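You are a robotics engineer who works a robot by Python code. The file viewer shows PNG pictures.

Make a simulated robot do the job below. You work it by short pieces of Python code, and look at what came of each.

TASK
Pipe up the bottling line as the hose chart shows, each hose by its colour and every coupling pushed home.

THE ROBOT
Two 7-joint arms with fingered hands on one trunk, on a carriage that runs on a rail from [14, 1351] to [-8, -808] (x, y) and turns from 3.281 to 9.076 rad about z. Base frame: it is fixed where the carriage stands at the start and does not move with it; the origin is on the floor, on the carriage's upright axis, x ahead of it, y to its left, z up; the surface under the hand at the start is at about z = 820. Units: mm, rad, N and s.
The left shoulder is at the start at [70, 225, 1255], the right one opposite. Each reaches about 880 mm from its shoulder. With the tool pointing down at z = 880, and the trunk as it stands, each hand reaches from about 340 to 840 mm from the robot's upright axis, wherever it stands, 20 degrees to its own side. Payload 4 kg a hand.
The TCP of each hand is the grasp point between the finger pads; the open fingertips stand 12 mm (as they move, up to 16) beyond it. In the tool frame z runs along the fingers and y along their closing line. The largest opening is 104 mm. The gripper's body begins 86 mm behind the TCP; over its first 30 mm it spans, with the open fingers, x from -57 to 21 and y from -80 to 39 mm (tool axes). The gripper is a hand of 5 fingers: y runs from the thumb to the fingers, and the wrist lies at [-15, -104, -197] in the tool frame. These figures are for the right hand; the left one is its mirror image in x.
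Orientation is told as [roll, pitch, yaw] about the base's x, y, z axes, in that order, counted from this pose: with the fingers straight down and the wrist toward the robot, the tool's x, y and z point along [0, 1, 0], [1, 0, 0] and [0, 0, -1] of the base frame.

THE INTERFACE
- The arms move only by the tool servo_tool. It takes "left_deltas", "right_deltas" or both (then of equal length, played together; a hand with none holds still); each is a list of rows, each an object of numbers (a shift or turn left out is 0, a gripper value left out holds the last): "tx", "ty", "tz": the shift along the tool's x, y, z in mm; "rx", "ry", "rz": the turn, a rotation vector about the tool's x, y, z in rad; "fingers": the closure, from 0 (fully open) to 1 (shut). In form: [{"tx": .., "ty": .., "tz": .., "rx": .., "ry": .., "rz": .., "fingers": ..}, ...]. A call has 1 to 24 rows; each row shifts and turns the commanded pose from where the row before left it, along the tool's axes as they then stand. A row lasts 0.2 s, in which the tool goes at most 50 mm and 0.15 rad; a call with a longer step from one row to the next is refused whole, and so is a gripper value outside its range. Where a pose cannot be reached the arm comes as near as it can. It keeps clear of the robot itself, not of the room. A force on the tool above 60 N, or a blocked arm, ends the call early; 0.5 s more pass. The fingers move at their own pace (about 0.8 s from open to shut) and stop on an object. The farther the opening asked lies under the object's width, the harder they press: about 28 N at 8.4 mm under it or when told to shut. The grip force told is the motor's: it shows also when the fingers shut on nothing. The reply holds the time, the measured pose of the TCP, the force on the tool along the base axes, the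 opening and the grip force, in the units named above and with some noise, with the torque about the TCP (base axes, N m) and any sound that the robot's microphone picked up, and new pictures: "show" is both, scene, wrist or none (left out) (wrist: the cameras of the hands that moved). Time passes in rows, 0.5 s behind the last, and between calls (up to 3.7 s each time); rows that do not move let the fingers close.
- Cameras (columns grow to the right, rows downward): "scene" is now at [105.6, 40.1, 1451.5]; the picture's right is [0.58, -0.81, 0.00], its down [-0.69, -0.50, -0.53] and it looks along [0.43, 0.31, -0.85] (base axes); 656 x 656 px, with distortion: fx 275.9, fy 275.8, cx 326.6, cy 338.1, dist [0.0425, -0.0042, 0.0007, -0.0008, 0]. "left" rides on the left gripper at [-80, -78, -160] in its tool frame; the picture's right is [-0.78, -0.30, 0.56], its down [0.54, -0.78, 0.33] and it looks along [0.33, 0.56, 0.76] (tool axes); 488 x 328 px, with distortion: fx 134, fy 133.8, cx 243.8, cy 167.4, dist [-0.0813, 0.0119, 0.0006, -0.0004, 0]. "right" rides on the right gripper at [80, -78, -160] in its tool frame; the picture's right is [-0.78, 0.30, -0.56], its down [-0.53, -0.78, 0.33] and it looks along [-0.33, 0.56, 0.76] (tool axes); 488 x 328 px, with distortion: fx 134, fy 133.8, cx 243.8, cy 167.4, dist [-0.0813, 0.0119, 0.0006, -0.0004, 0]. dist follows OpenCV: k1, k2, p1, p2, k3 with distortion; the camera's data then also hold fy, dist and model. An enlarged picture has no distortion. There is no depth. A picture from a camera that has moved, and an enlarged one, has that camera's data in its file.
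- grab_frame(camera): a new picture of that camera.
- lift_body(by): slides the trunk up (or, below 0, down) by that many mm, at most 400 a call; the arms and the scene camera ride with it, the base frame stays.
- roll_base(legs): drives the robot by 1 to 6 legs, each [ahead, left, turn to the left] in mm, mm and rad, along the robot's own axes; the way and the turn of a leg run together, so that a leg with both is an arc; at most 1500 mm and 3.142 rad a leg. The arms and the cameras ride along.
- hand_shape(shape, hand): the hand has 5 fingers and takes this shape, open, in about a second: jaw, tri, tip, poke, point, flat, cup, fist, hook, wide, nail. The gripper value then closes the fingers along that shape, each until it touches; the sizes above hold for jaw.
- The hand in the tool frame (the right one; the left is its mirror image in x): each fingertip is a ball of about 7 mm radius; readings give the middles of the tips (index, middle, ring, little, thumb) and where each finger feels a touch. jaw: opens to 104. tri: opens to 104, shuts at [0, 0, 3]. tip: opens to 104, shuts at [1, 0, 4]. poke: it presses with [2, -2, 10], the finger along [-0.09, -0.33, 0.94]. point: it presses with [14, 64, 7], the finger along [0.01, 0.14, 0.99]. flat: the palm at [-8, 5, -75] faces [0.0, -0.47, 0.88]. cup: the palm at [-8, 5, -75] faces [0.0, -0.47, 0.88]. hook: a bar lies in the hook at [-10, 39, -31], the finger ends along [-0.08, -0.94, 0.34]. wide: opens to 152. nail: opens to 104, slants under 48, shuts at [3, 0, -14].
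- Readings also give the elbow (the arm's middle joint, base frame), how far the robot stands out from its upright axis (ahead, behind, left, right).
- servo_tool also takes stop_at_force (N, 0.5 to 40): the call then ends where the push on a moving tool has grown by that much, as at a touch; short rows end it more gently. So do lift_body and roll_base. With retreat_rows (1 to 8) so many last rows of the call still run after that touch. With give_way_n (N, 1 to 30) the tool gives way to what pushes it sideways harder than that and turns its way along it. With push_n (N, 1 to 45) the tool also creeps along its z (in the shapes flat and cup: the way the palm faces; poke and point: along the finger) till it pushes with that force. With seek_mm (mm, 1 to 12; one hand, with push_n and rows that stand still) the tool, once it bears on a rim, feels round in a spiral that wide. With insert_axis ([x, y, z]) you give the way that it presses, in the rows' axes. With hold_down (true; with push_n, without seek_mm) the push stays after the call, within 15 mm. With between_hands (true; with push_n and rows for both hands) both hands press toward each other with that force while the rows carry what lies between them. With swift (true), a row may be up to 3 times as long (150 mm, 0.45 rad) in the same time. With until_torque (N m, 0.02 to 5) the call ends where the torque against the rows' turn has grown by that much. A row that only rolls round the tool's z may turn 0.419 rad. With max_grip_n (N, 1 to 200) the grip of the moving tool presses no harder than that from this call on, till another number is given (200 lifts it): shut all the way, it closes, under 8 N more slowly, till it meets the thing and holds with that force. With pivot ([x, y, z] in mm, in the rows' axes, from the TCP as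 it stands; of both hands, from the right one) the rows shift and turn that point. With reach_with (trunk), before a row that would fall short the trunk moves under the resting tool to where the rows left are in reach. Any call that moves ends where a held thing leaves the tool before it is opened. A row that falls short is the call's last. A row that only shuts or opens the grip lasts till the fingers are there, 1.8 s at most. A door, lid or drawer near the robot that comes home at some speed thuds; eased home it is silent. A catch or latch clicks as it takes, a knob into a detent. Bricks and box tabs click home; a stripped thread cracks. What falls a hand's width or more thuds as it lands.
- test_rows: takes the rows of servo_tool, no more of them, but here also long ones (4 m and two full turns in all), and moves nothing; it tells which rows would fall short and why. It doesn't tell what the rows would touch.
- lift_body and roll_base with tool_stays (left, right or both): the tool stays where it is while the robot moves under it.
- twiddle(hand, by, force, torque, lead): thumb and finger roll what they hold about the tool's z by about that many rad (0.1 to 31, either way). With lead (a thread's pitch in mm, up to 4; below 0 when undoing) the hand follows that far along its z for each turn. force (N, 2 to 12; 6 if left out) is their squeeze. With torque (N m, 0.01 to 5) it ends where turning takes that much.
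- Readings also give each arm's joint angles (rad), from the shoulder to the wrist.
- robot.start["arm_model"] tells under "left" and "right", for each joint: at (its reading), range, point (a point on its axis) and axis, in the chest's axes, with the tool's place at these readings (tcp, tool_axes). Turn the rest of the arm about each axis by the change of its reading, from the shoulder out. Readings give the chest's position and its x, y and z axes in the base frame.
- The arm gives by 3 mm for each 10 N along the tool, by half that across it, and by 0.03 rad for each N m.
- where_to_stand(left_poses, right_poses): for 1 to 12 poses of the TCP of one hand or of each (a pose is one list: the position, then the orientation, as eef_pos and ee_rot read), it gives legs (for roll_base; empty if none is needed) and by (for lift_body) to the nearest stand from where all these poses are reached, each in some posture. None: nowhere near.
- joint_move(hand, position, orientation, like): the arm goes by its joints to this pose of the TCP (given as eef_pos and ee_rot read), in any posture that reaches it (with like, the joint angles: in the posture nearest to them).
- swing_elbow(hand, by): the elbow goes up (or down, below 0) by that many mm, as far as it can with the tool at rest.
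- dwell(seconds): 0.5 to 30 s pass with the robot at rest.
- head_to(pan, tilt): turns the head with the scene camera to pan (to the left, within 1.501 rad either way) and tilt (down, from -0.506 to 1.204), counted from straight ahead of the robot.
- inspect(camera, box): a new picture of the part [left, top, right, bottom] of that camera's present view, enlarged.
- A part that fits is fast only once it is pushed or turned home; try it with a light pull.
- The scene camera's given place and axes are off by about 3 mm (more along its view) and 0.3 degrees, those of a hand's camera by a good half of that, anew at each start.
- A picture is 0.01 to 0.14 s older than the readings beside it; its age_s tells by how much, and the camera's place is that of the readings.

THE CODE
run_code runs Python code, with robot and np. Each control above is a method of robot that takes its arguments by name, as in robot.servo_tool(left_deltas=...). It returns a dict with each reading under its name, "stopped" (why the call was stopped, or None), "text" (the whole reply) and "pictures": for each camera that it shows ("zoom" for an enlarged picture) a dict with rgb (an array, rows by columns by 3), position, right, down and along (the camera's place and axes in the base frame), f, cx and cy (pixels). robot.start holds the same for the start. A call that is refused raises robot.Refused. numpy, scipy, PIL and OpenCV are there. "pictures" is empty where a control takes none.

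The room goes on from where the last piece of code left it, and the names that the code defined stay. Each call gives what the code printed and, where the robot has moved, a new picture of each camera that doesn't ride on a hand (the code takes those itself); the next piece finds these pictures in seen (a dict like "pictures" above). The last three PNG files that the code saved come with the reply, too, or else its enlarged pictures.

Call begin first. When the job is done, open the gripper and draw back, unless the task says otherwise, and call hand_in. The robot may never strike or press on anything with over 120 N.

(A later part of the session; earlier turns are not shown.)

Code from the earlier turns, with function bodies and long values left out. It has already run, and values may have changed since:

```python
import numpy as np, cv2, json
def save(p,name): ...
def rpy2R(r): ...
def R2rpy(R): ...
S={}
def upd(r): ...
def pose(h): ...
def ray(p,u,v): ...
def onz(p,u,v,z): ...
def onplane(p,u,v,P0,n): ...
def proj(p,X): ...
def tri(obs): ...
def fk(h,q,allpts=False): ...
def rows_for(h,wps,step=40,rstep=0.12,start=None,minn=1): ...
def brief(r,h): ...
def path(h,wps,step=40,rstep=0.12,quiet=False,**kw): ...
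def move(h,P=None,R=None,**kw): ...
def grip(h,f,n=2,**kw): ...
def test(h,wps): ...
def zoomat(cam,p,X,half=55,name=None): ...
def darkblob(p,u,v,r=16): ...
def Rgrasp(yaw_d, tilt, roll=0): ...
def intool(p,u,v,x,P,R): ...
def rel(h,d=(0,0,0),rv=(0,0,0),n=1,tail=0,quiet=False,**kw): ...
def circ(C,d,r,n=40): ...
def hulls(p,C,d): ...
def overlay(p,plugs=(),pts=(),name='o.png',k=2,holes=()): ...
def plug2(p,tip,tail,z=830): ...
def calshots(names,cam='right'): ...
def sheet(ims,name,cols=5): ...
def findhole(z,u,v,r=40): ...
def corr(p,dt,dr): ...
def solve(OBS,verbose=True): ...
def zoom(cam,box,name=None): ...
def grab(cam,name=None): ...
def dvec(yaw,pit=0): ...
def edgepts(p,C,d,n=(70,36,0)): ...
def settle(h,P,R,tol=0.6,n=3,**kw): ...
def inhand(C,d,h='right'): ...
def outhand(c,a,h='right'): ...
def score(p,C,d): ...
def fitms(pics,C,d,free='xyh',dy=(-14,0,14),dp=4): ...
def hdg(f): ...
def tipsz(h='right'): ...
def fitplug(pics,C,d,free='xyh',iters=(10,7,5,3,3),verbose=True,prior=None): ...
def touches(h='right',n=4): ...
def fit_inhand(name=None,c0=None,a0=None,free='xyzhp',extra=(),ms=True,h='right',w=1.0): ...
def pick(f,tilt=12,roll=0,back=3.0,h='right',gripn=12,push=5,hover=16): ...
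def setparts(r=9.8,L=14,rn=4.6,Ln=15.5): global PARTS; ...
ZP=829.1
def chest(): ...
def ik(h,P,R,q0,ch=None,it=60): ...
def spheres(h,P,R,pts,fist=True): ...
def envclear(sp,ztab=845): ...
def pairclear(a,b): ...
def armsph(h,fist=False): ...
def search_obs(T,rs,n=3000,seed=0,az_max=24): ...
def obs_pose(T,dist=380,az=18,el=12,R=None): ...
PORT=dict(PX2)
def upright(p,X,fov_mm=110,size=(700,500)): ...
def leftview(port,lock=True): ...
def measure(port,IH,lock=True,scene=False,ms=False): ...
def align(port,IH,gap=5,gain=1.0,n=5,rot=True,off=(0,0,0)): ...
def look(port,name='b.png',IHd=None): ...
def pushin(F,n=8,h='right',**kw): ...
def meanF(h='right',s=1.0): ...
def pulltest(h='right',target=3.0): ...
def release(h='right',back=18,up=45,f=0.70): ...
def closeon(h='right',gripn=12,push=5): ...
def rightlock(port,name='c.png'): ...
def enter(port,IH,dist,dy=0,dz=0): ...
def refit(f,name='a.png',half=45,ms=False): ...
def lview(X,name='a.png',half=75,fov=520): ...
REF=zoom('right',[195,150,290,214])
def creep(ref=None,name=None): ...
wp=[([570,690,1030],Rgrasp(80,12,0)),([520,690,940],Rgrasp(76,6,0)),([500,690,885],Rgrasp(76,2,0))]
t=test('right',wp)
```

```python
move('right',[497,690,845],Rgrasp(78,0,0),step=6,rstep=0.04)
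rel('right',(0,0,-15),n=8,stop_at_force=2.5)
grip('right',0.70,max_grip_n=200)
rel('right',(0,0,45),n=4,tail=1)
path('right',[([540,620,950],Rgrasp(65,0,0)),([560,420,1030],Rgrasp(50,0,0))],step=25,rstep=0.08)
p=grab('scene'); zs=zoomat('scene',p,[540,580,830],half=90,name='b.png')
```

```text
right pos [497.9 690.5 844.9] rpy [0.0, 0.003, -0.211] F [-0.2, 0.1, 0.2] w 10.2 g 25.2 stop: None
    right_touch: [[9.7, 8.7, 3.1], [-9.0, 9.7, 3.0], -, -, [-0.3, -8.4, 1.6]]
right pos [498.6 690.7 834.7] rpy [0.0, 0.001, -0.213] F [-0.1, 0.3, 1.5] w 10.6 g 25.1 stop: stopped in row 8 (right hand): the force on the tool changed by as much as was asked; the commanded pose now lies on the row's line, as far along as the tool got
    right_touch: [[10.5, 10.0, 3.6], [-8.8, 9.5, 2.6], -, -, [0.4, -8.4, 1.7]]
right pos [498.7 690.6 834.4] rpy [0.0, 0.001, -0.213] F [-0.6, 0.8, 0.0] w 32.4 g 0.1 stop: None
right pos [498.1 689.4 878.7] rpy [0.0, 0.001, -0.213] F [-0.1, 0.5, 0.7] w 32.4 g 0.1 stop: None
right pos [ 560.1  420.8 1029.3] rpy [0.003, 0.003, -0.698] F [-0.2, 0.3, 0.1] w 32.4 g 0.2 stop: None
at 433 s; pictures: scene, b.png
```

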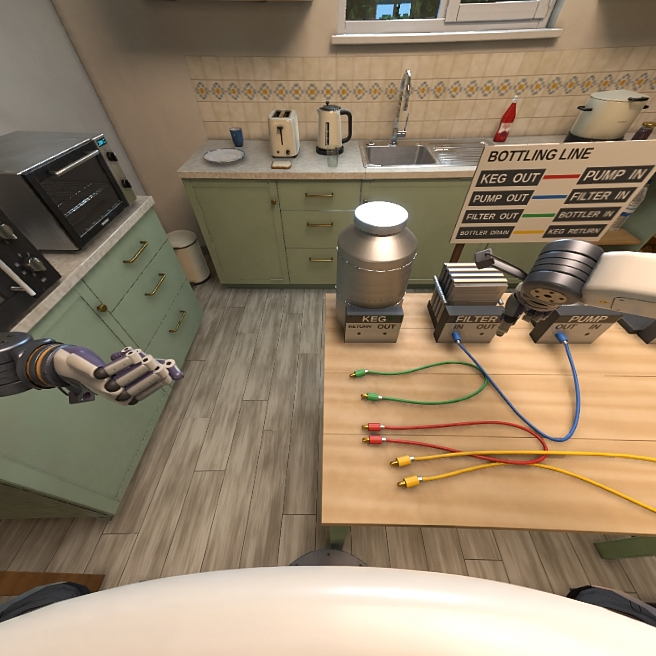

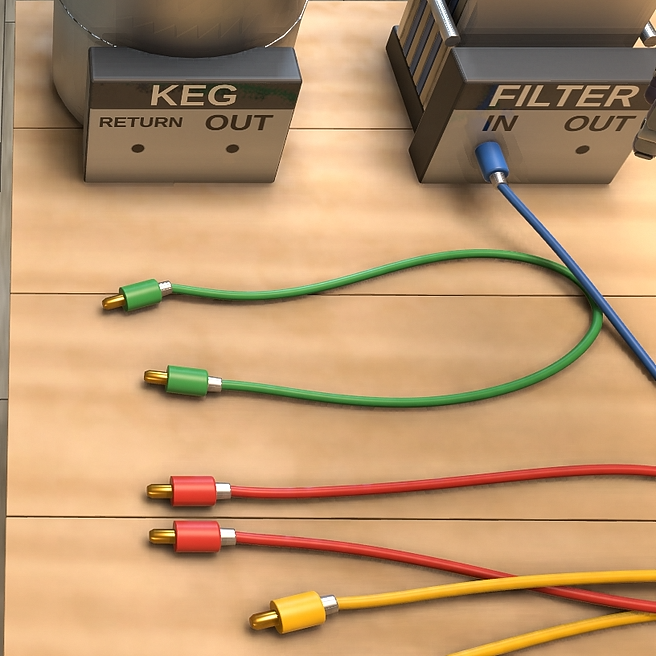

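```python
GB=plug2(zs,(103,304),(172,287),ZP); GB=fitplug([zs],*GB)
Rp=Rgrasp(hdg(GB),0,0)
wp=[([560,640,960],Rgrasp(85,0,0)),(GB[0]+[0,0,50],Rp)]
t=test('right',wp+[(GB[0]+[0,0,3],Rp),([570,730,980],Rgrasp(85,0,0)),([560,600,1070],Rgrasp(60,10,0))])
if 'every row' in t['text']:
    path('right',wp,step=25,rstep=0.08); upd(robot.dwell(seconds=0.5))
    GB=refit(GB); pick(GB,tilt=0,roll=0,back=0.0)
    closeon(gripn=25,push=6)
    rel('right',(0,0,6),n=3,tail=2); tipsz()
    REF=zoom('right',[195,150,290,214],'b.png')
```

```text
plug [570.8 717.2 829.1] heading 105.8 len 55.3
fit [570.1 719.5 829.1] yaw 116.2 pitch 0.0 med res 0.83 n 73
every row is in reach
right fingertips at the last pose, as now bent (base frame): [[585.0, 597.0, 1067.0], [576.0, 581.0, 1064.0], [537.0, 574.0, 1120.0], [530.0, 564.0, 1125.0], [540.0, 612.0, 1067.0]]
right pos [569.3 718.4 876.9] rpy [-0.005, 0.004, 0.455] F [0.3, -0.1, 0.1] w 32.4 g 0.1 stop: None
fit [569.8 716.  829.1] yaw 106.9 pitch 0.0 med res 0.43 n 76
xy error [-0.7 -0.3]
right pos [570.9 715.4 832.6] rpy [0.0, -0.001, 0.298] F [-0.3, -0.1, 0.4] w 32.0 g 0.0 stop: stopped in row 9 (right hand): the force on the tool changed by as much as was asked; the commanded pose now lies on the row's line, as far along as the tool got
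    right_touch: [-, [-12.8, 21.0, 12.0], -, -, -]
right pos [571.4 715.3 832.9] rpy [0.002, -0.001, 0.298] F [0.2, 0.3, 5.1] w 30.0 g 0.0 stop: None
    right_touch: [-, -, -, -, [4.1, -27.4, 12.2]]
tips tool [[8.7, 22.5, 3.2], [-9.3, 23.1, 3.7], [0.7, -23.7, 3.0]] z [829.7 829.2 829.9]
in hand [ 1.1 -1.3  3.8] tilt 0.1 skew 0.2
right pos [570.8 716.2 832.2] rpy [0.002, 0.0, 0.298] F [-0.5, -0.2, 5.7] w 30.3 g 0.1 stop: None
    right_touch: [-, -, -, -, [3.0, -26.8, 12.1]]
tips tool [[8.7, 22.5, 3.2], [-9.3, 23.1, 3.7], [0.8, -25.0, 3.2]] z [829.  828.5 829. ]
right pos [570.7 716.1 831.9] rpy [0.002, 0.0, 0.298] F [-1.0, 0.3, 4.6] w 9.8 g 24.5 stop: None
    right_touch: [[8.7, 6.9, 4.1], [-10.3, 5.8, 4.2], -, -, [0.1, -12.6, 4.9]]
tips tool [[9.1, 11.3, 4.1], [-10.1, 11.2, 4.0], [-0.6, -17.4, 3.5]] z [827.8 827.9 828.4]
right pos [571.2 714.8 837.1] rpy [0.0, -0.003, 0.298] F [0.8, 0.0, 0.0] w 9.7 g 24.7 stop: None
    right_touch: [[8.7, 7.0, 3.8], [-9.9, 6.7, 3.7], -, -, [-0.9, -11.4, 2.7]]
tips tool [[9.1, 11.3, 4.1], [-10.1, 11.2, 4.0], [-1.4, -17.4, 2.3]] z [833.  833.1 834.7]
at 448 s; pictures: scene, a.png, b.png
```

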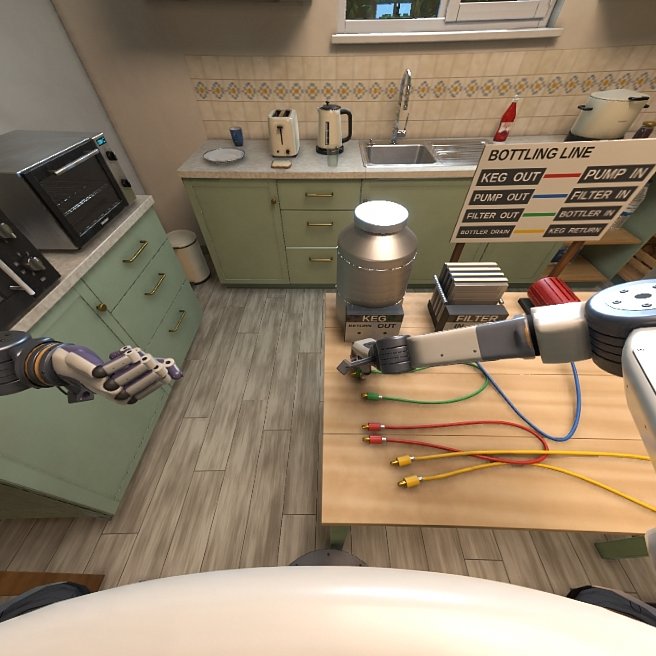

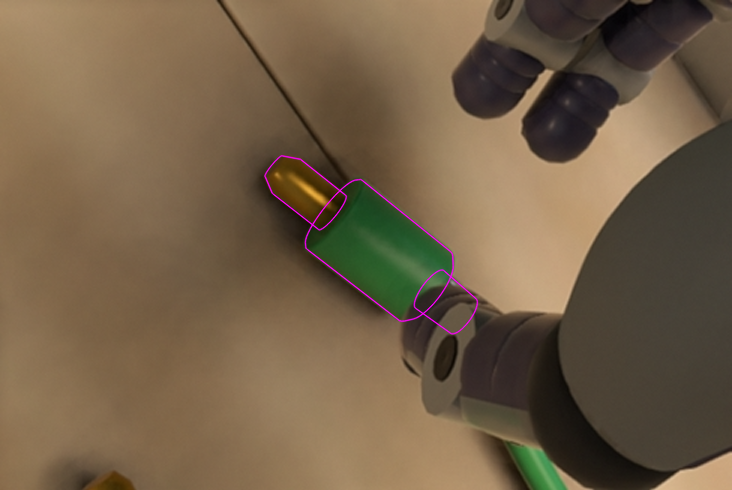

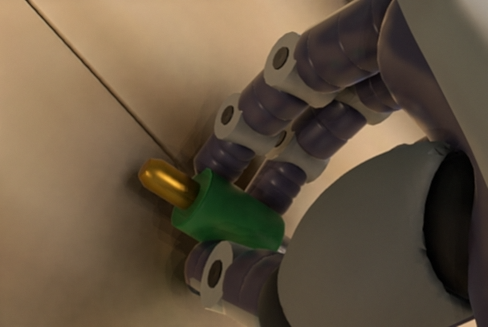

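```python
r=path('right',[([568,735,890],Rgrasp(100,0,0)),([560,730,960],Rgrasp(90,0,0))],step=8,rstep=0.04); creep()
lview([540,580,880],'a.png',half=85,fov=600)
r=path('right',[([550,690,1070],Rgrasp(75,8,0))],step=8,rstep=0.04); creep(name='c.png')
lview([540,580,930],'b.png',half=85,fov=600)
```

```text
right pos [561.5 730.4 960.4] rpy [0.0, 0.003, 0.002] F [-0.1, 0.5, -0.5] w 10.2 g 24.8 stop: None
    right_touch: [[6.7, 6.8, 3.9], [-10.0, 6.8, 3.8], -, -, [-2.2, -11.6, 2.9]]
nipple shift px [2.5 1.2] grip 24.8 w 10.2
right pos [ 547.2  690.7 1069. ] rpy [0.138, 0.001, -0.261] F [0.5, -0.8, -0.1] w 10.3 g 24.6 stop: None
    right_touch: [[7.1, 7.2, 4.1], [-11.4, 7.0, 3.6], -, -, [-3.0, -12.7, 3.3]]
nipple shift px [4.3 4.8] grip 24.6 w 10.3
at 456 s; pictures: scene, a.png, c.png, b.png
```

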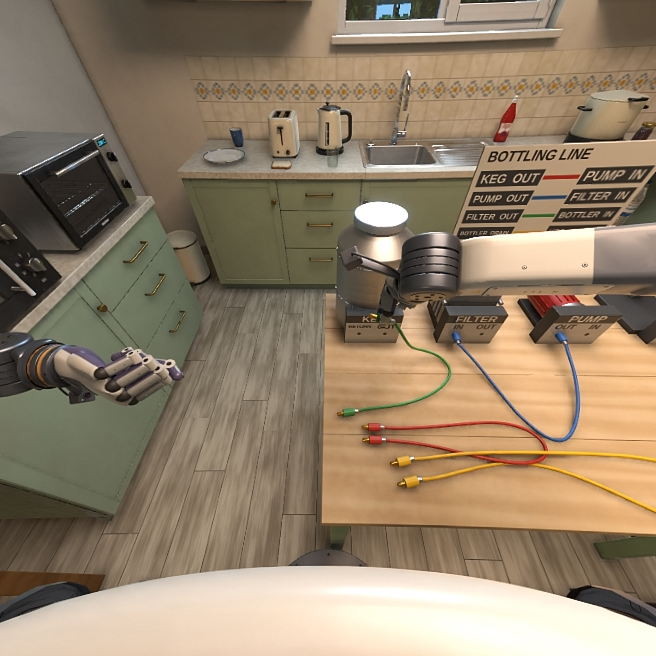

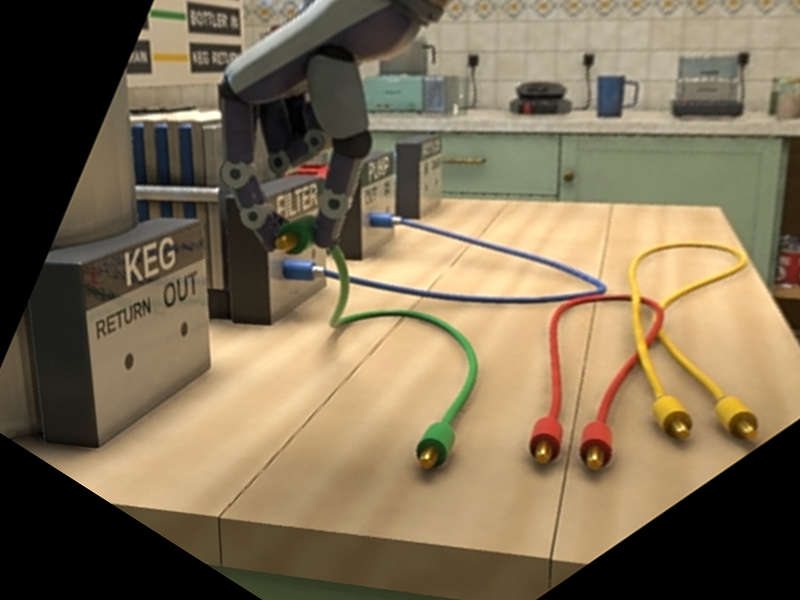

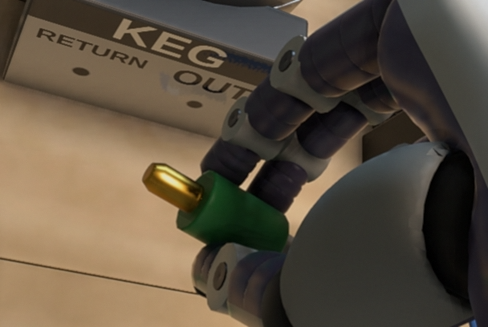

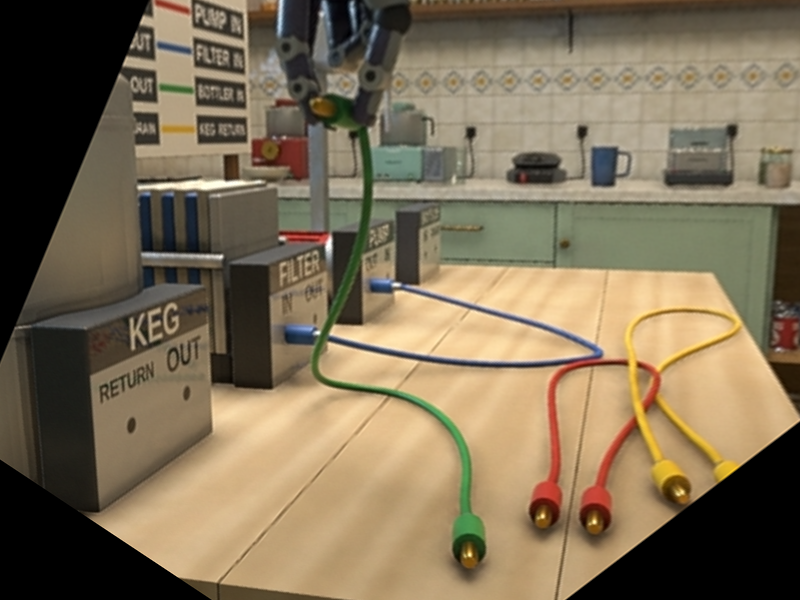

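```python
wp=[([555,600,1100],Rgrasp(65,15,0))]
t=test('right',wp+[([565,480,1100],Rgrasp(50,15,0))])
r=path('right',wp,step=8,rstep=0.04); creep()
r=upd(robot.lift_body(by=100,stop_at_force=5)); brief(r,'right'); creep()
lview([540,580,980],'a.png',half=90,fov=700)
P,R=pose('right')
r=path('right',[([565,500,P[2]],Rgrasp(50,15,0))],step=8,rstep=0.04); creep()
r=upd(robot.lift_body(by=60,stop_at_force=5)); brief(r,'right'); creep(name='c.png')
lview([540,550,1000],'b.png',half=90,fov=750)
```

```text
every row is in reach
right fingertips at the last pose, as now bent (base frame): [[579.0, 479.0, 1097.0], [568.0, 465.0, 1093.0], [536.0, 451.0, 1157.0], [527.0, 442.0, 1158.0], [552.0, 489.0, 1096.0]]
right pos [ 555.8  599.6 1100.8] rpy [0.26, 0.002, -0.438] F [-0.2, -0.6, -1.4] w 10.2 g 25.2 stop: None
    right_touch: [[6.9, 7.3, 4.0], [-9.1, 7.5, 3.6], -, -, [-2.1, -11.6, 2.3]]
nipple shift px [4.6 5.2] grip 25.2 w 10.2
right pos [ 556.7  599.6 1200.5] rpy [0.258, 0.002, -0.438] F [-0.2, 0.4, -2.0] w 10.2 g 25.5 stop: None
    right_touch: [[7.3, 6.3, 4.4], [-11.3, 7.4, 3.7], -, -, [-2.1, -11.7, 2.6]]
nipple shift px [4.8 5.1] grip 25.5 w 10.2
right pos [ 564.7  498.9 1200.2] rpy [0.267, 0.0, -0.698] F [-0.2, 0.4, -1.5] w 9.4 g 24.4 stop: None
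    right_touch: [[8.1, 6.5, 3.6], [-5.3, 5.6, 3.1], -, -, [2.0, -12.1, 3.2]]
nipple shift px [-5.5 -5. ] grip 24.4 w 9.4
right pos [ 564.5  498.6 1258.6] rpy [0.267, 0.0, -0.698] F [-0.4, -0.5, -0.2] w 6.6 g 17.9 stop: None
    right_touch: [[9.4, 9.4, 4.1], [-9.4, 9.3, 4.9], -, -, [3.5, -8.6, 2.8]]
nipple shift px [ -2.  -19.2] grip 17.9 w 6.6
at 474 s; pictures: scene, a.png, c.png, b.png
```

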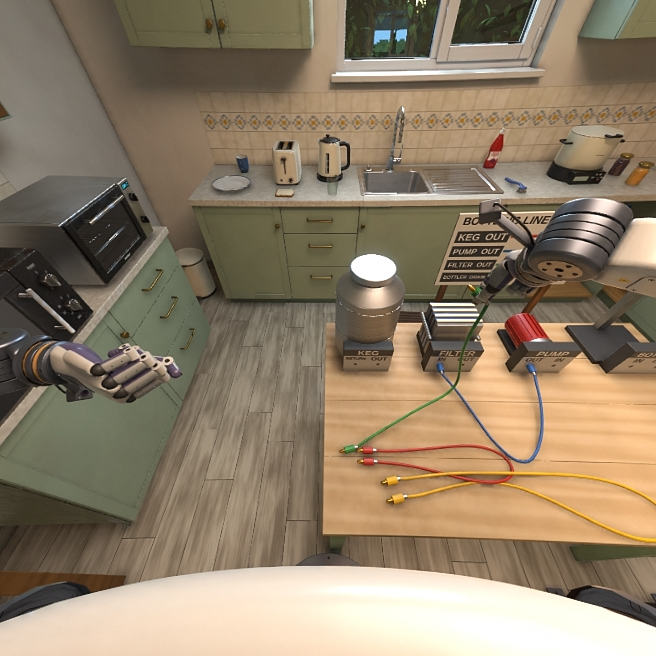

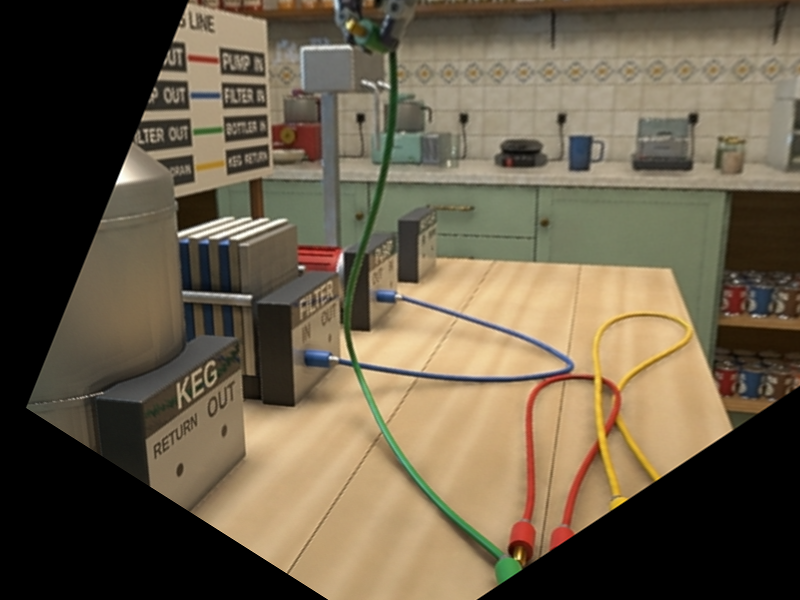

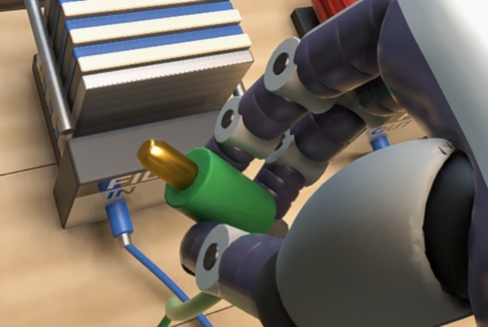

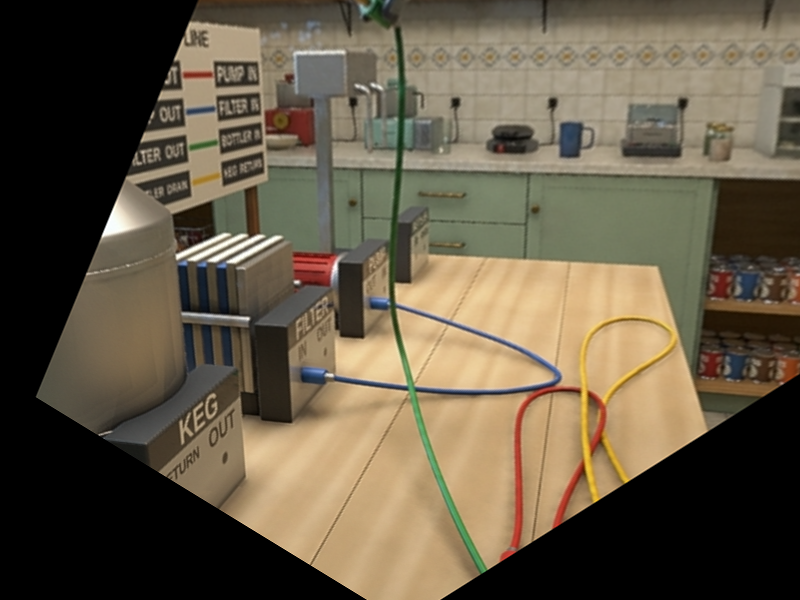

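```python
wp=[([572,410,1090],Rgrasp(45,24,0)),([580,290,915],Rgrasp(35,20,0))]
q=S['right_joint angles']
for P,R in wp:
    q,pts=ik('right',P,R,q); print(None if q is None else np.round(q,2).tolist())
    if q is None: break
r=path('right',wp,step=32,rstep=0.08); creep(name='c.png')
lview([540,500,900],'b.png',half=90,fov=750)
```

```text
[1.54, 1.28, -2.01, 1.89, -2.58, 0.82, -1.07]
None
right pos [580.5 291.6 916.1] rpy [0.353, 0.002, -0.96] F [0.2, -0.6, -0.5] w 1.6 g 17.6 stop: None
    right_touch: [[13.1, 7.4, 3.5], [-2.8, 8.5, 5.8], -, -, [3.8, -9.3, 3.5]]
nipple shift px [-13.9  -4.5] grip 17.6 w 1.6
at 477 s; pictures: scene, c.png, b.png
```

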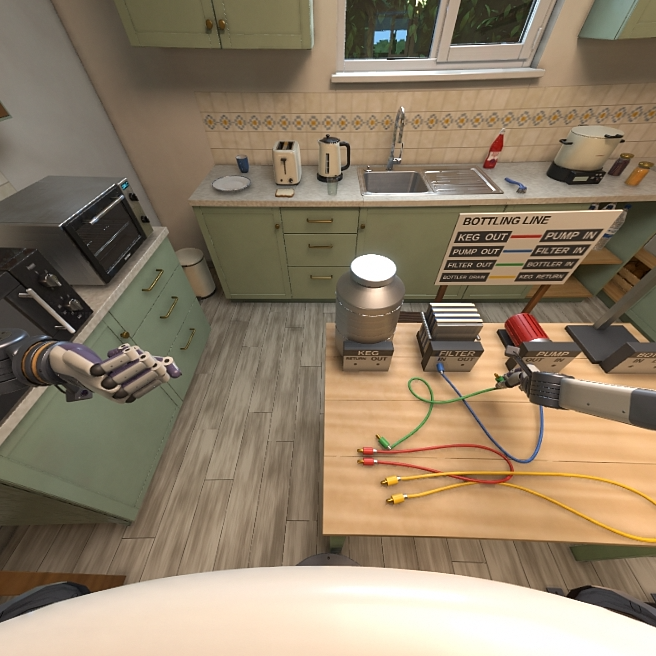

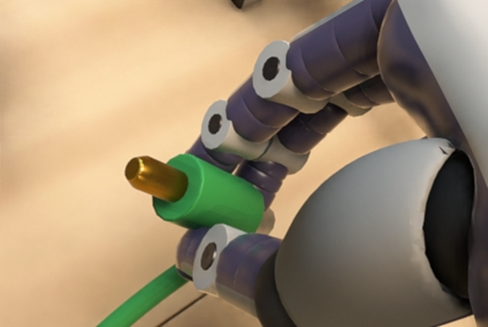

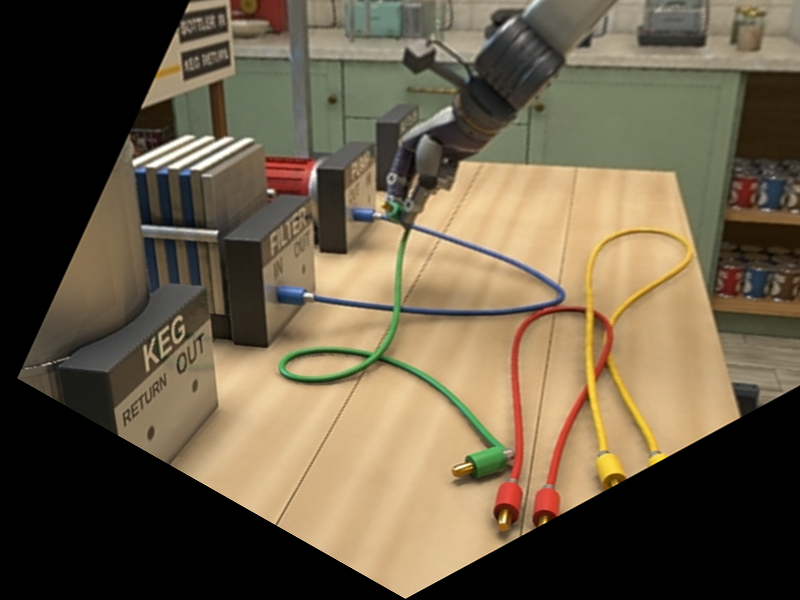

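```python
r=upd(robot.lift_body(by=-68)); brief(r,'right')
r=rel('right',(0,0,-16),n=6,stop_at_force=3)
zoom('right',[195,150,290,214],'a.png')
grip('right',0.70,max_grip_n=200)
zoom('right',[195,150,290,214],'b.png')
```

```text
right pos [579.9 292.  849. ] rpy [0.35, -0.002, -0.961] F [-0.4, -0.2, 0.4] w 0.4 g 17.1 stop: None
    right_touch: [[8.2, 8.0, 5.2], [-7.8, 6.7, 5.7], -, -, [3.5, -8.8, 3.8]]
right pos [578.9 290.8 839.2] rpy [0.35, 0.0, -0.958] F [0.4, 0.2, 0.9] w 1.4 g 21.6 stop: stopped in row 6 (right hand): the force on the tool changed by as much as was asked; the commanded pose now lies on the row's line, as far along as the tool got
    right_touch: [[8.4, 9.3, 3.3], [-13.1, 4.3, 4.4], -, -, [1.7, -8.9, 2.3]]
right pos [578.8 290.7 839.3] rpy [0.35, 0.0, -0.958] F [-0.7, -0.2, 1.3] w 32.2 g 0.0 stop: None
at 483 s; pictures: scene, a.png, b.png
```

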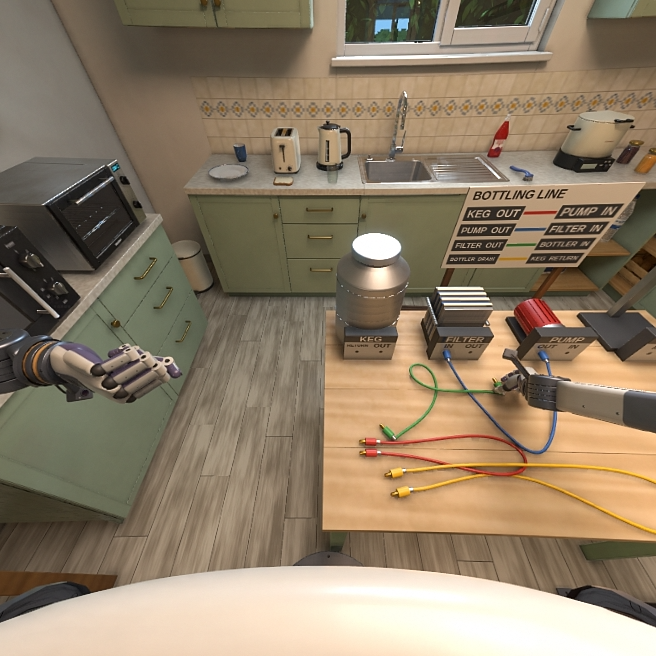

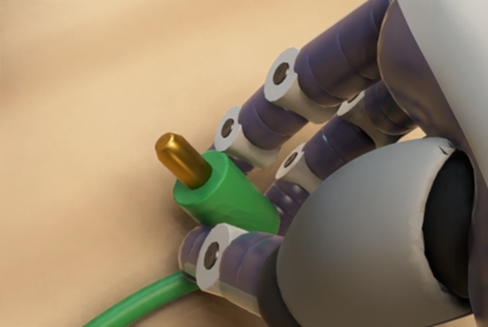

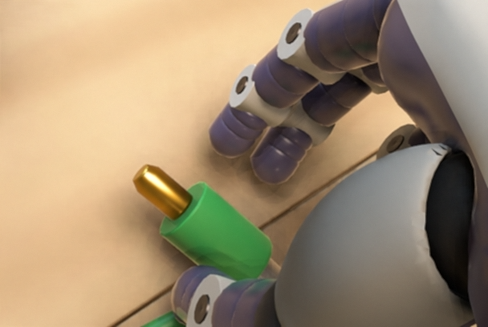

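```python
rel('right',(0,0,40),n=5,tail=1,stop_at_force=3)
move('right',[560,230,1090],Rgrasp(35,12,0),step=25)
r=upd(robot.lift_body(by=-90)); print(S['trunk travel left (down, up)'])
r=upd(robot.roll_base(legs=[[0,-230,0]])); print(S['robot x, y, heading'])
p=grab('scene'); zs=zoomat('scene',p,[540,480,830],half=95,name='a.png')
zB=zoomat('scene',p,[580,320,830],half=55,name='b.png'); zA=zoomat('scene',p,[480,630,830],half=55,name='c.png')
```

```text
right pos [580.6 290.5 878. ] rpy [0.35, -0.002, -0.958] F [-0.1, 0.2, 0.3] w 32.5 g 0.2 stop: None
right pos [ 557.1  230.  1089.7] rpy [0.212, 0.005, -0.965] F [-0.2, 0.7, -0.4] w 32.5 g 0.0 stop: None
[-753.0, 187.0]
[4.1, 577.2, -0.007]
at 491 s; pictures: scene, a.png, b.png, c.png
```

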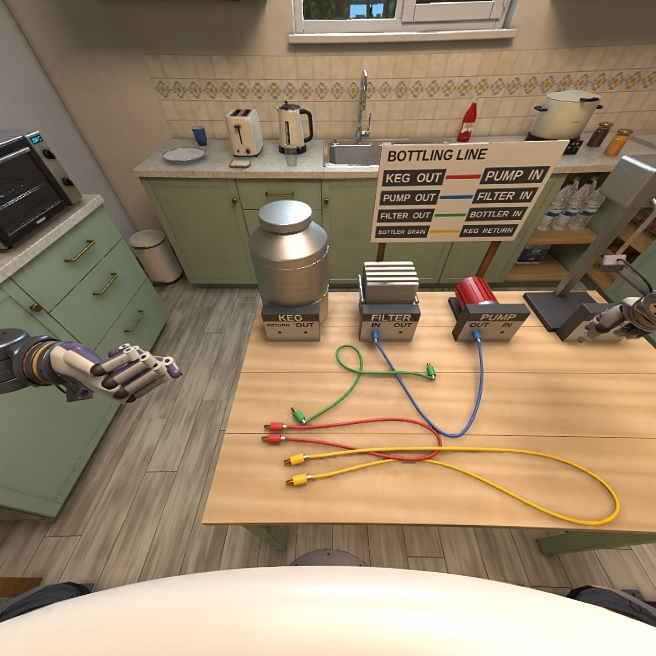

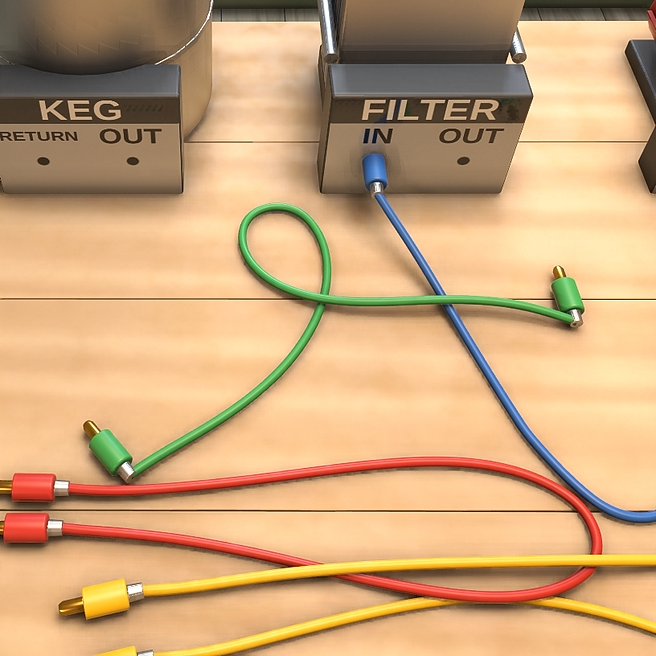

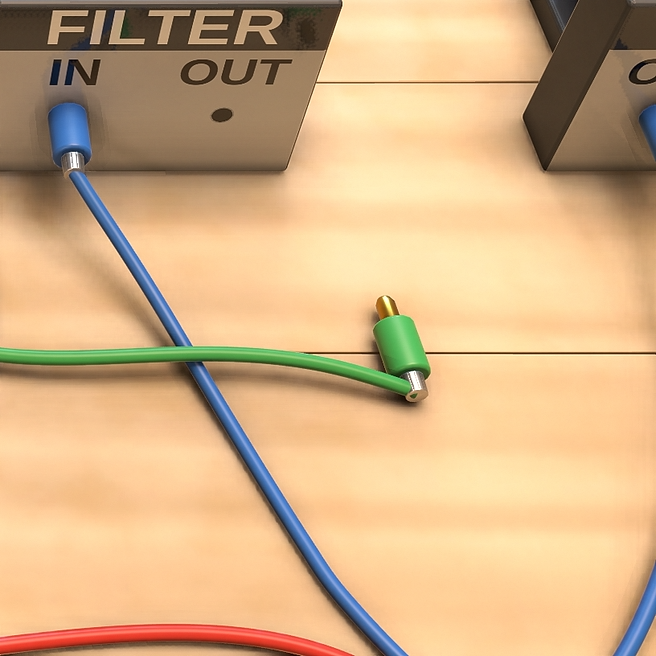

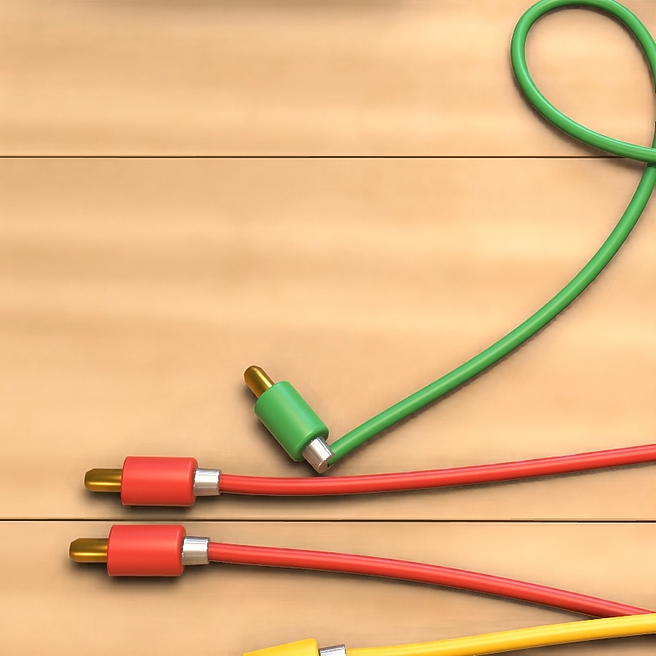

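```python
GB=plug2(zB,(386,299),(417,395),ZP); GB=fitplug([zB],*GB); overlay(zB,[GB],name='a.png',k=1.3)
print([onz(zB,*uv,zz) for uv,zz in [((400,387),829),((370,375),831),((330,364),833),((280,357),836),((195,353),840)]])
Rp=Rgrasp(0,12,0)
wp=[([560,200,980],Rgrasp(20,12,0)),(GB[0]+[-10,0,55],Rp)]
t=test('right',wp)
path('right',wp,step=25,rstep=0.08); upd(robot.dwell(seconds=0.5))
print(S['right_joint angles'],'pair',pairclear(armsph('left',True),armsph('right')))
GB=refit(GB,'b.png',half=55)
```

```text
plug [568.3 288.  829.1] heading 0.8 len 53.5
fit [568.3 288.6 829.1] yaw 2.4 pitch 0.0 med res 0.46 n 71
[array([548.7, 294.2, 829. ]), array([553.9, 307. , 831. ]), array([558.7, 324.6, 833. ]), array([560.8, 347.6, 836. ]), array([560.6, 387.1, 840. ])]
every row is in reach
right fingertips at the last pose, as now bent (base frame): [[567.0, 267.0, 882.0], [552.0, 267.0, 878.0], [523.0, 297.0, 933.0], [510.0, 298.0, 937.0], [559.0, 314.0, 881.0]]
right pos [558.6 290.6 886.1] rpy [0.21, -0.005, -1.568] F [-0.2, -0.4, 0.2] w 32.5 g 0.1 stop: None
[1.447, 0.66, -1.967, 1.682, -2.189, 1.634, -0.339] pair 361.4503688398555
fit [569.9 289.5 829.1] yaw 1.6 pitch 0.0 med res 0.45 n 78
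at 495 s; pictures: scene, a.png, b.png
```

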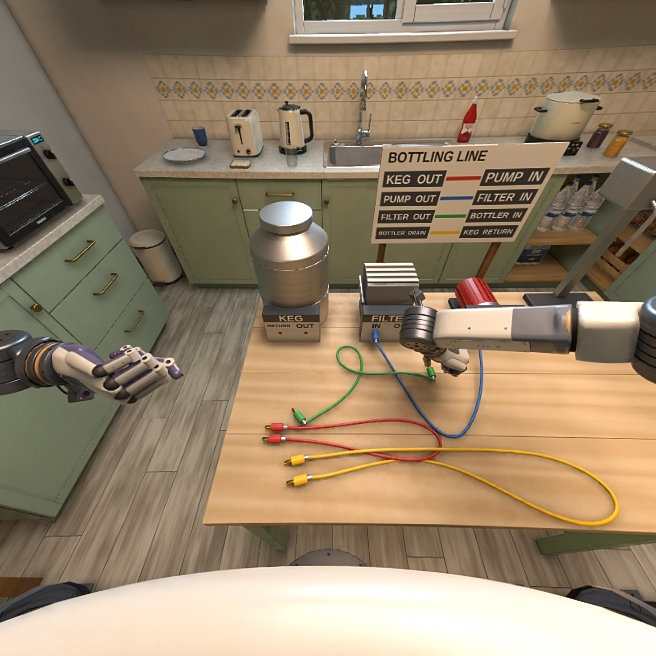

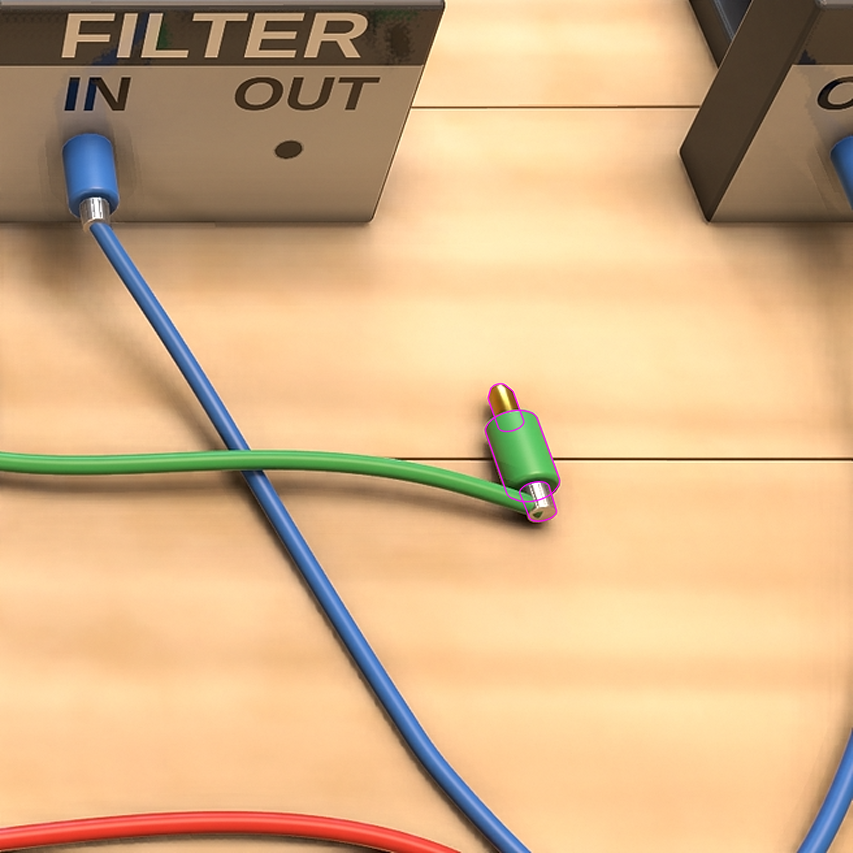

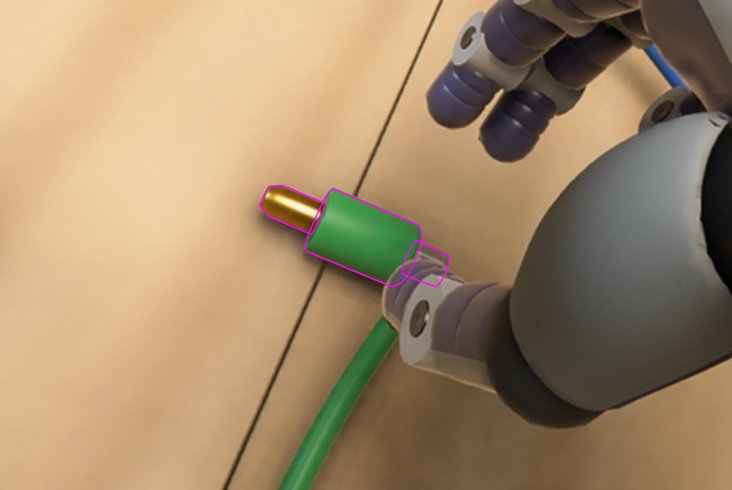

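```python
grip('right',0.73)
pick(GB,tilt=11,roll=1,back=-3.0)
rel('right',(-5.5,0,1.0),n=4,tail=2,stop_at_force=5)
z=zoom('right',[195,150,290,214]); f=fitms([z],*GB,dy=(-8,0,8),dp=3); inhand(*f); overlay(z,[f],name='a.png')
```

```text
right pos [559.7 289.7 885.8] rpy [0.211, -0.003, -1.574] F [0.0, -0.9, -0.6] w 26.9 g 0.1 stop: None
xy error [0.1 0.3]
right pos [571.8 289.6 833.6] rpy [0.19, -0.02, -1.539] F [-0.4, -1.0, 0.7] w 27.5 g 0.1 stop: stopped in row 9 (right hand): the force on the tool changed by as much as was asked; the commanded pose now lies on the row's line, as far along as the tool got
    right_touch: [-, [-13.2, 20.2, 11.5], -, -, -]
right pos [572.3 289.2 833.4] rpy [0.191, -0.026, -1.54] F [-0.1, -1.1, 4.1] w 27.3 g 0.1 stop: None
    right_touch: [-, [-13.0, 18.4, 11.3], -, -, -]
tips tool [[9.4, 21.1, 4.0], [-8.9, 20.6, 3.4], [-0.4, -22.2, 3.8]] z [831.8 828.9 829. ]
in hand [-3.1 -0.4  3.8] tilt 10.9 skew 0.1
right pos [568.4 291.  832.8] rpy [0.191, -0.024, -1.538] F [0.0, 0.9, 2.4] w 27.0 g 0.0 stop: None
    right_touch: [-, [-13.1, 18.9, 11.8], -, -, -]
score 19.4 fit [568.  288.8 829.1] yaw 1.9 pitch 0.0 med res 0.47 n 81
in hand [-1.2  2.1  3.6] tilt 10.9 skew 0.0
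at 504 s; pictures: scene, a.png
```

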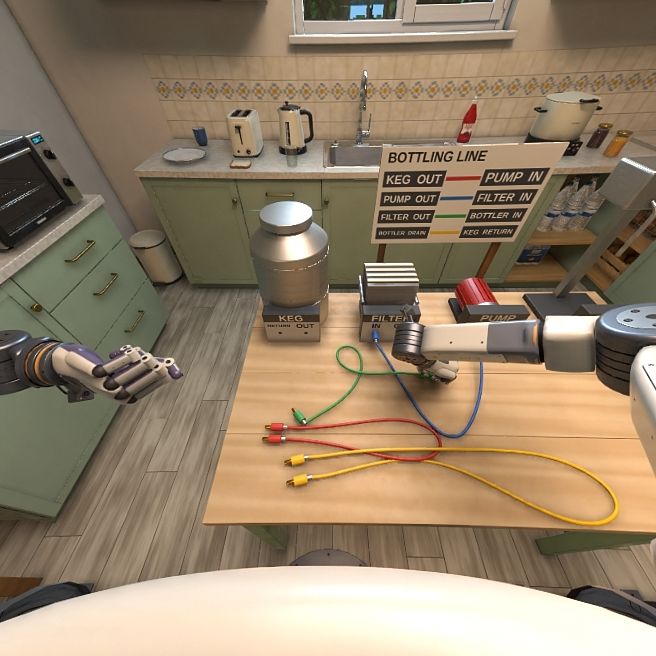

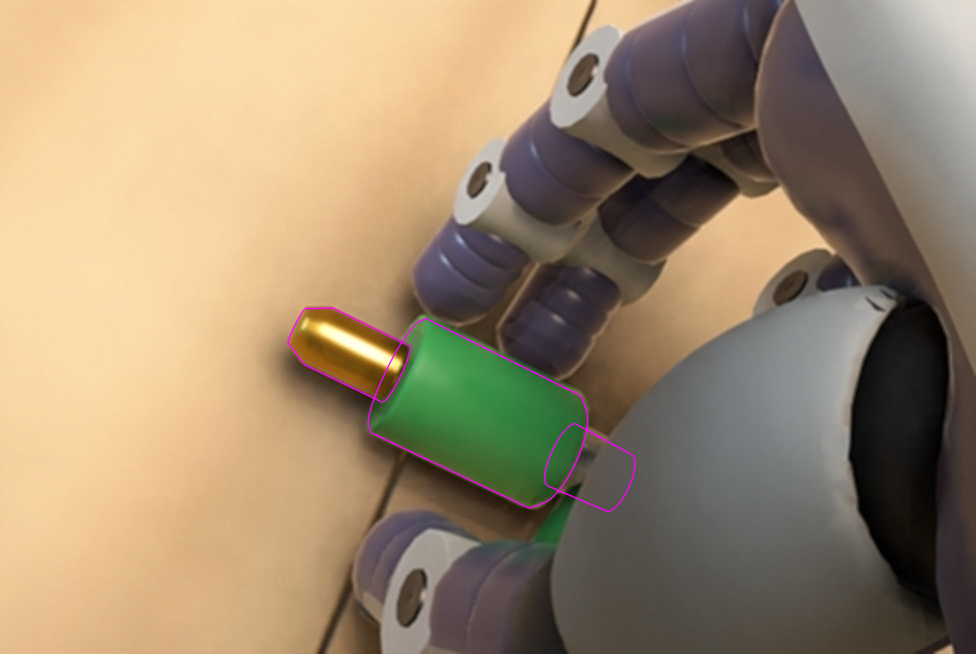

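```python
rel('right',(-2.8,-1.5,0.5),n=2,tail=2,stop_at_force=5)
z=zoom('right',[195,150,290,214]); f=fitplug([z],*f); inhand(*f)
closeon(gripn=14,push=6)
z=zoom('right',[195,150,290,214]); f=fitplug([z],*f); IH=inhand(*f); overlay(z,[f],name='a.png')
rel('right',(0,0,8),n=3,quiet=True); rel('right',(0,5,32),n=5,tail=1); tipsz()
move('right',[590,350,880],Rgrasp(-2,11,0),step=8,rstep=0.04)
zoom('right',[195,150,290,214],'b.png')
X=rightlock('FIL_OUT')
```

```text
right pos [565.2 288.4 833.6] rpy [0.191, -0.021, -1.539] F [-0.1, 0.7, 2.1] w 27.3 g 0.0 stop: None
    right_touch: [-, [-12.8, 18.5, 12.2], -, -, -]
fit [566.8 288.5 829.1] yaw 1.7 pitch 0.0 med res 0.47 n 81
in hand [ 0.7 -0.1  4.7] tilt 10.9 skew 0.1
right pos [564.1 288.7 832.4] rpy [0.191, -0.023, -1.541] F [-1.0, 0.1, 5.5] w 27.9 g 0.0 stop: None
    right_touch: [-, [-12.7, 18.3, 11.1], -, -, [-6.0, -22.9, 11.9]]
tips tool [[9.4, 21.1, 4.0], [-7.6, 21.3, 3.2], [-0.4, -22.2, 3.8]] z [830.7 828.3 828.1]
right pos [563.6 288.3 833.2] rpy [0.191, -0.025, -1.541] F [-0.8, -1.4, 2.7] w 13.2 g 14.1 stop: None
    right_touch: [[9.0, 8.2, 4.8], [-10.1, 10.2, 5.7], -, -, [-0.3, -9.3, 2.8]]
tips tool [[9.8, 12.2, 4.9], [-8.2, 15.1, 3.1], [-0.8, -15.4, 3.2]] z [830.6 829.  829.5]
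fit [566.7 288.8 829.1] yaw -0.5 pitch 0.0 med res 0.58 n 44
in hand [ 2.3 -0.5  4.6] tilt 11.0 skew 2.2
right pos [565.9 292.6 871.1] rpy [0.191, -0.025, -1.539] F [0.5, -0.6, -0.8] w 12.7 g 10.0 stop: None
    right_touch: [[9.5, 6.9, 5.2], [-8.8, 8.4, 3.7], -, -, [-0.2, -10.3, 3.3]]
tips tool [[8.9, 13.5, 4.8], [-9.3, 15.7, 3.1], [-0.1, -14.4, 2.7]] z [868.4 866.7 868.1]
right pos [589.  350.6 878.9] rpy [0.188, 0.007, -1.608] F [1.0, -0.6, -1.1] w 12.7 g 9.7 stop: None
    right_touch: [[9.4, 8.0, 5.1], [-9.4, 9.1, 3.3], -, -, [0.0, -10.0, 3.0]]
hole by right cam - model [ 0.9 -0.2  0. ]
at 512 s; pictures: scene, a.png, b.png, c.png
```

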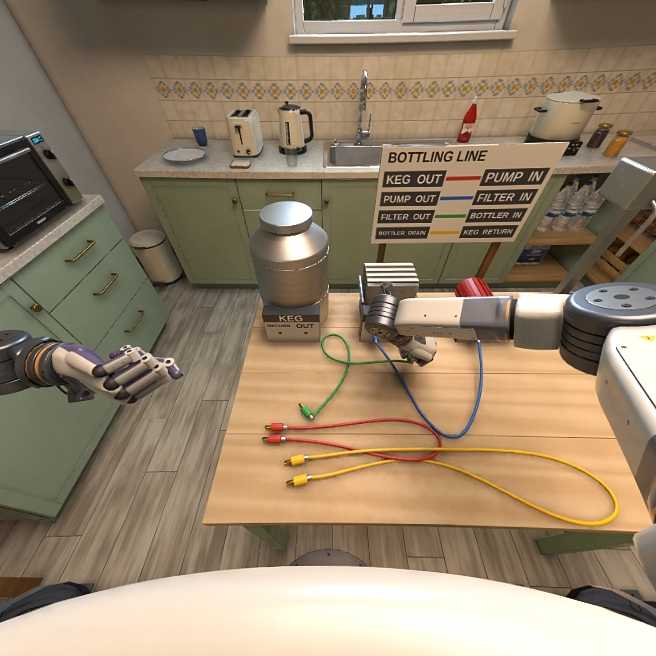

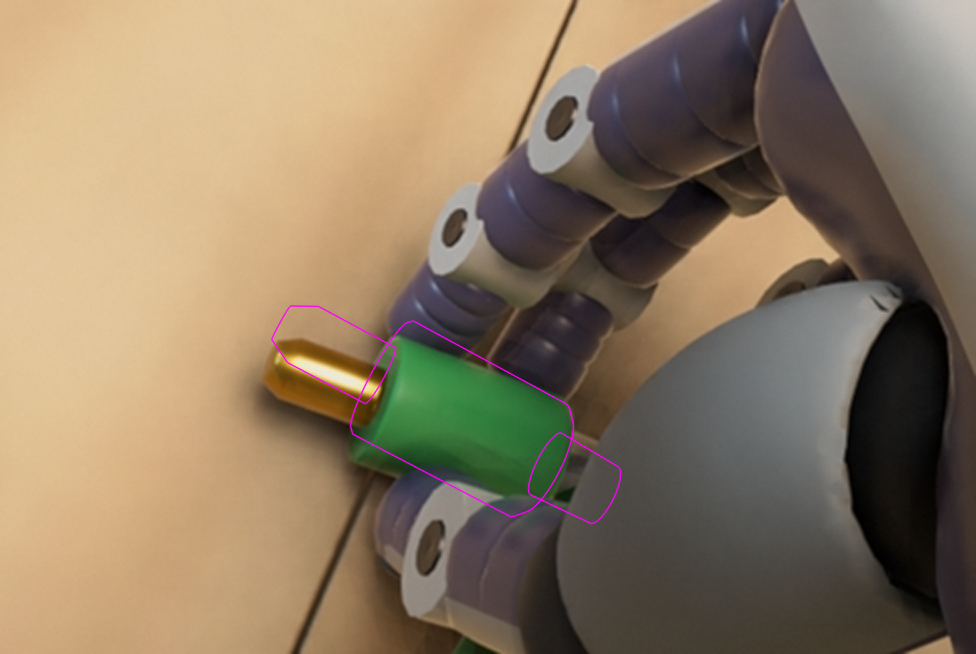

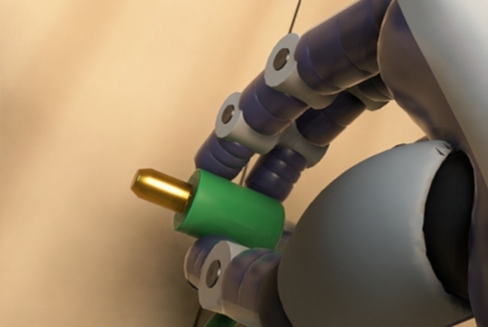

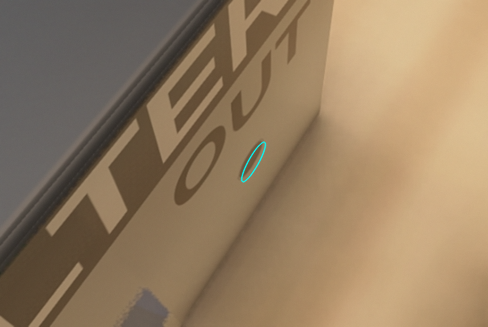

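```python
move('right',[634,356,869],Rgrasp(-5,11,0),step=6,stop_at_force=5)
Pl,Rl,ql=obs_pose(PORT['FIL_OUT']-[12,0,0],dist=440,az=18,el=15)
t=test('left',[(Pl,Rl)])
move('left',Pl,Rl,step=30); upd(robot.dwell(seconds=0.5))
print('pair',pairclear(armsph('left',True),armsph('right')),'env',envclear(armsph('left',True)))
IH0=(np.array([0.5,-1.5,5.5]),np.array([np.cos(.22),-0.08,np.sin(.22)])); IH0=(IH0[0],IH0[1]/np.linalg.norm(IH0[1]))
IH=measure('FIL_OUT',IH0,ms=True)
```

```text
right pos [635.2 356.8 870.3] rpy [0.195, -0.003, -1.655] F [0.1, -0.8, -0.9] w 12.7 g 9.5 stop: None
    right_touch: [[9.2, 7.9, 5.3], [-9.4, 9.6, 2.8], -, -, [-0.2, -10.2, 3.3]]
obs [ 561.4  585.3 1058.5] cam [541.7 761.9 977.8] q [1.23, 0.78, -1.65, 1.57, 0.04, 0.82, -0.48] env 101 pair 63 img [0.84, -0.08]
every row is in reach
left fingertips at the last pose, as now bent (base frame): [[534.0, 636.0, 1052.0], [535.0, 637.0, 1067.0], [534.0, 642.0, 1083.0], [531.0, 646.0, 1095.0], [538.0, 590.0, 1038.0]]
left pos [ 561.9  582.3 1059.7] rpy [1.599, 0.048, -2.553] F [-0.2, -0.5, -0.9] w 0.0 g 0.1 stop: None
pair 60.51084874423631 env 101.97688090132397
left lock shift [-1.7 -0.3 -1. ]
contacts [[8.9, 8.1, 3.8], [-8.9, 10.2, 3.0], [-0.0, -9.9, 2.8]] tips [[9.5, 13.7, 3.7], [-9.3, 15.7, 3.1], [-0.1, -14.4, 2.7]]
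fit [637.6 357.3 864.4] yaw 0.9 pitch -0.2 med res 0.48 n 127
in hand [ 1.4 -1.   6.2] tilt 11.4 skew -5.7
tip - port [-17.4   0.    0.3] yaw 0.9 pitch -0.2
at 520 s; pictures: scene, a.png, b.png
```

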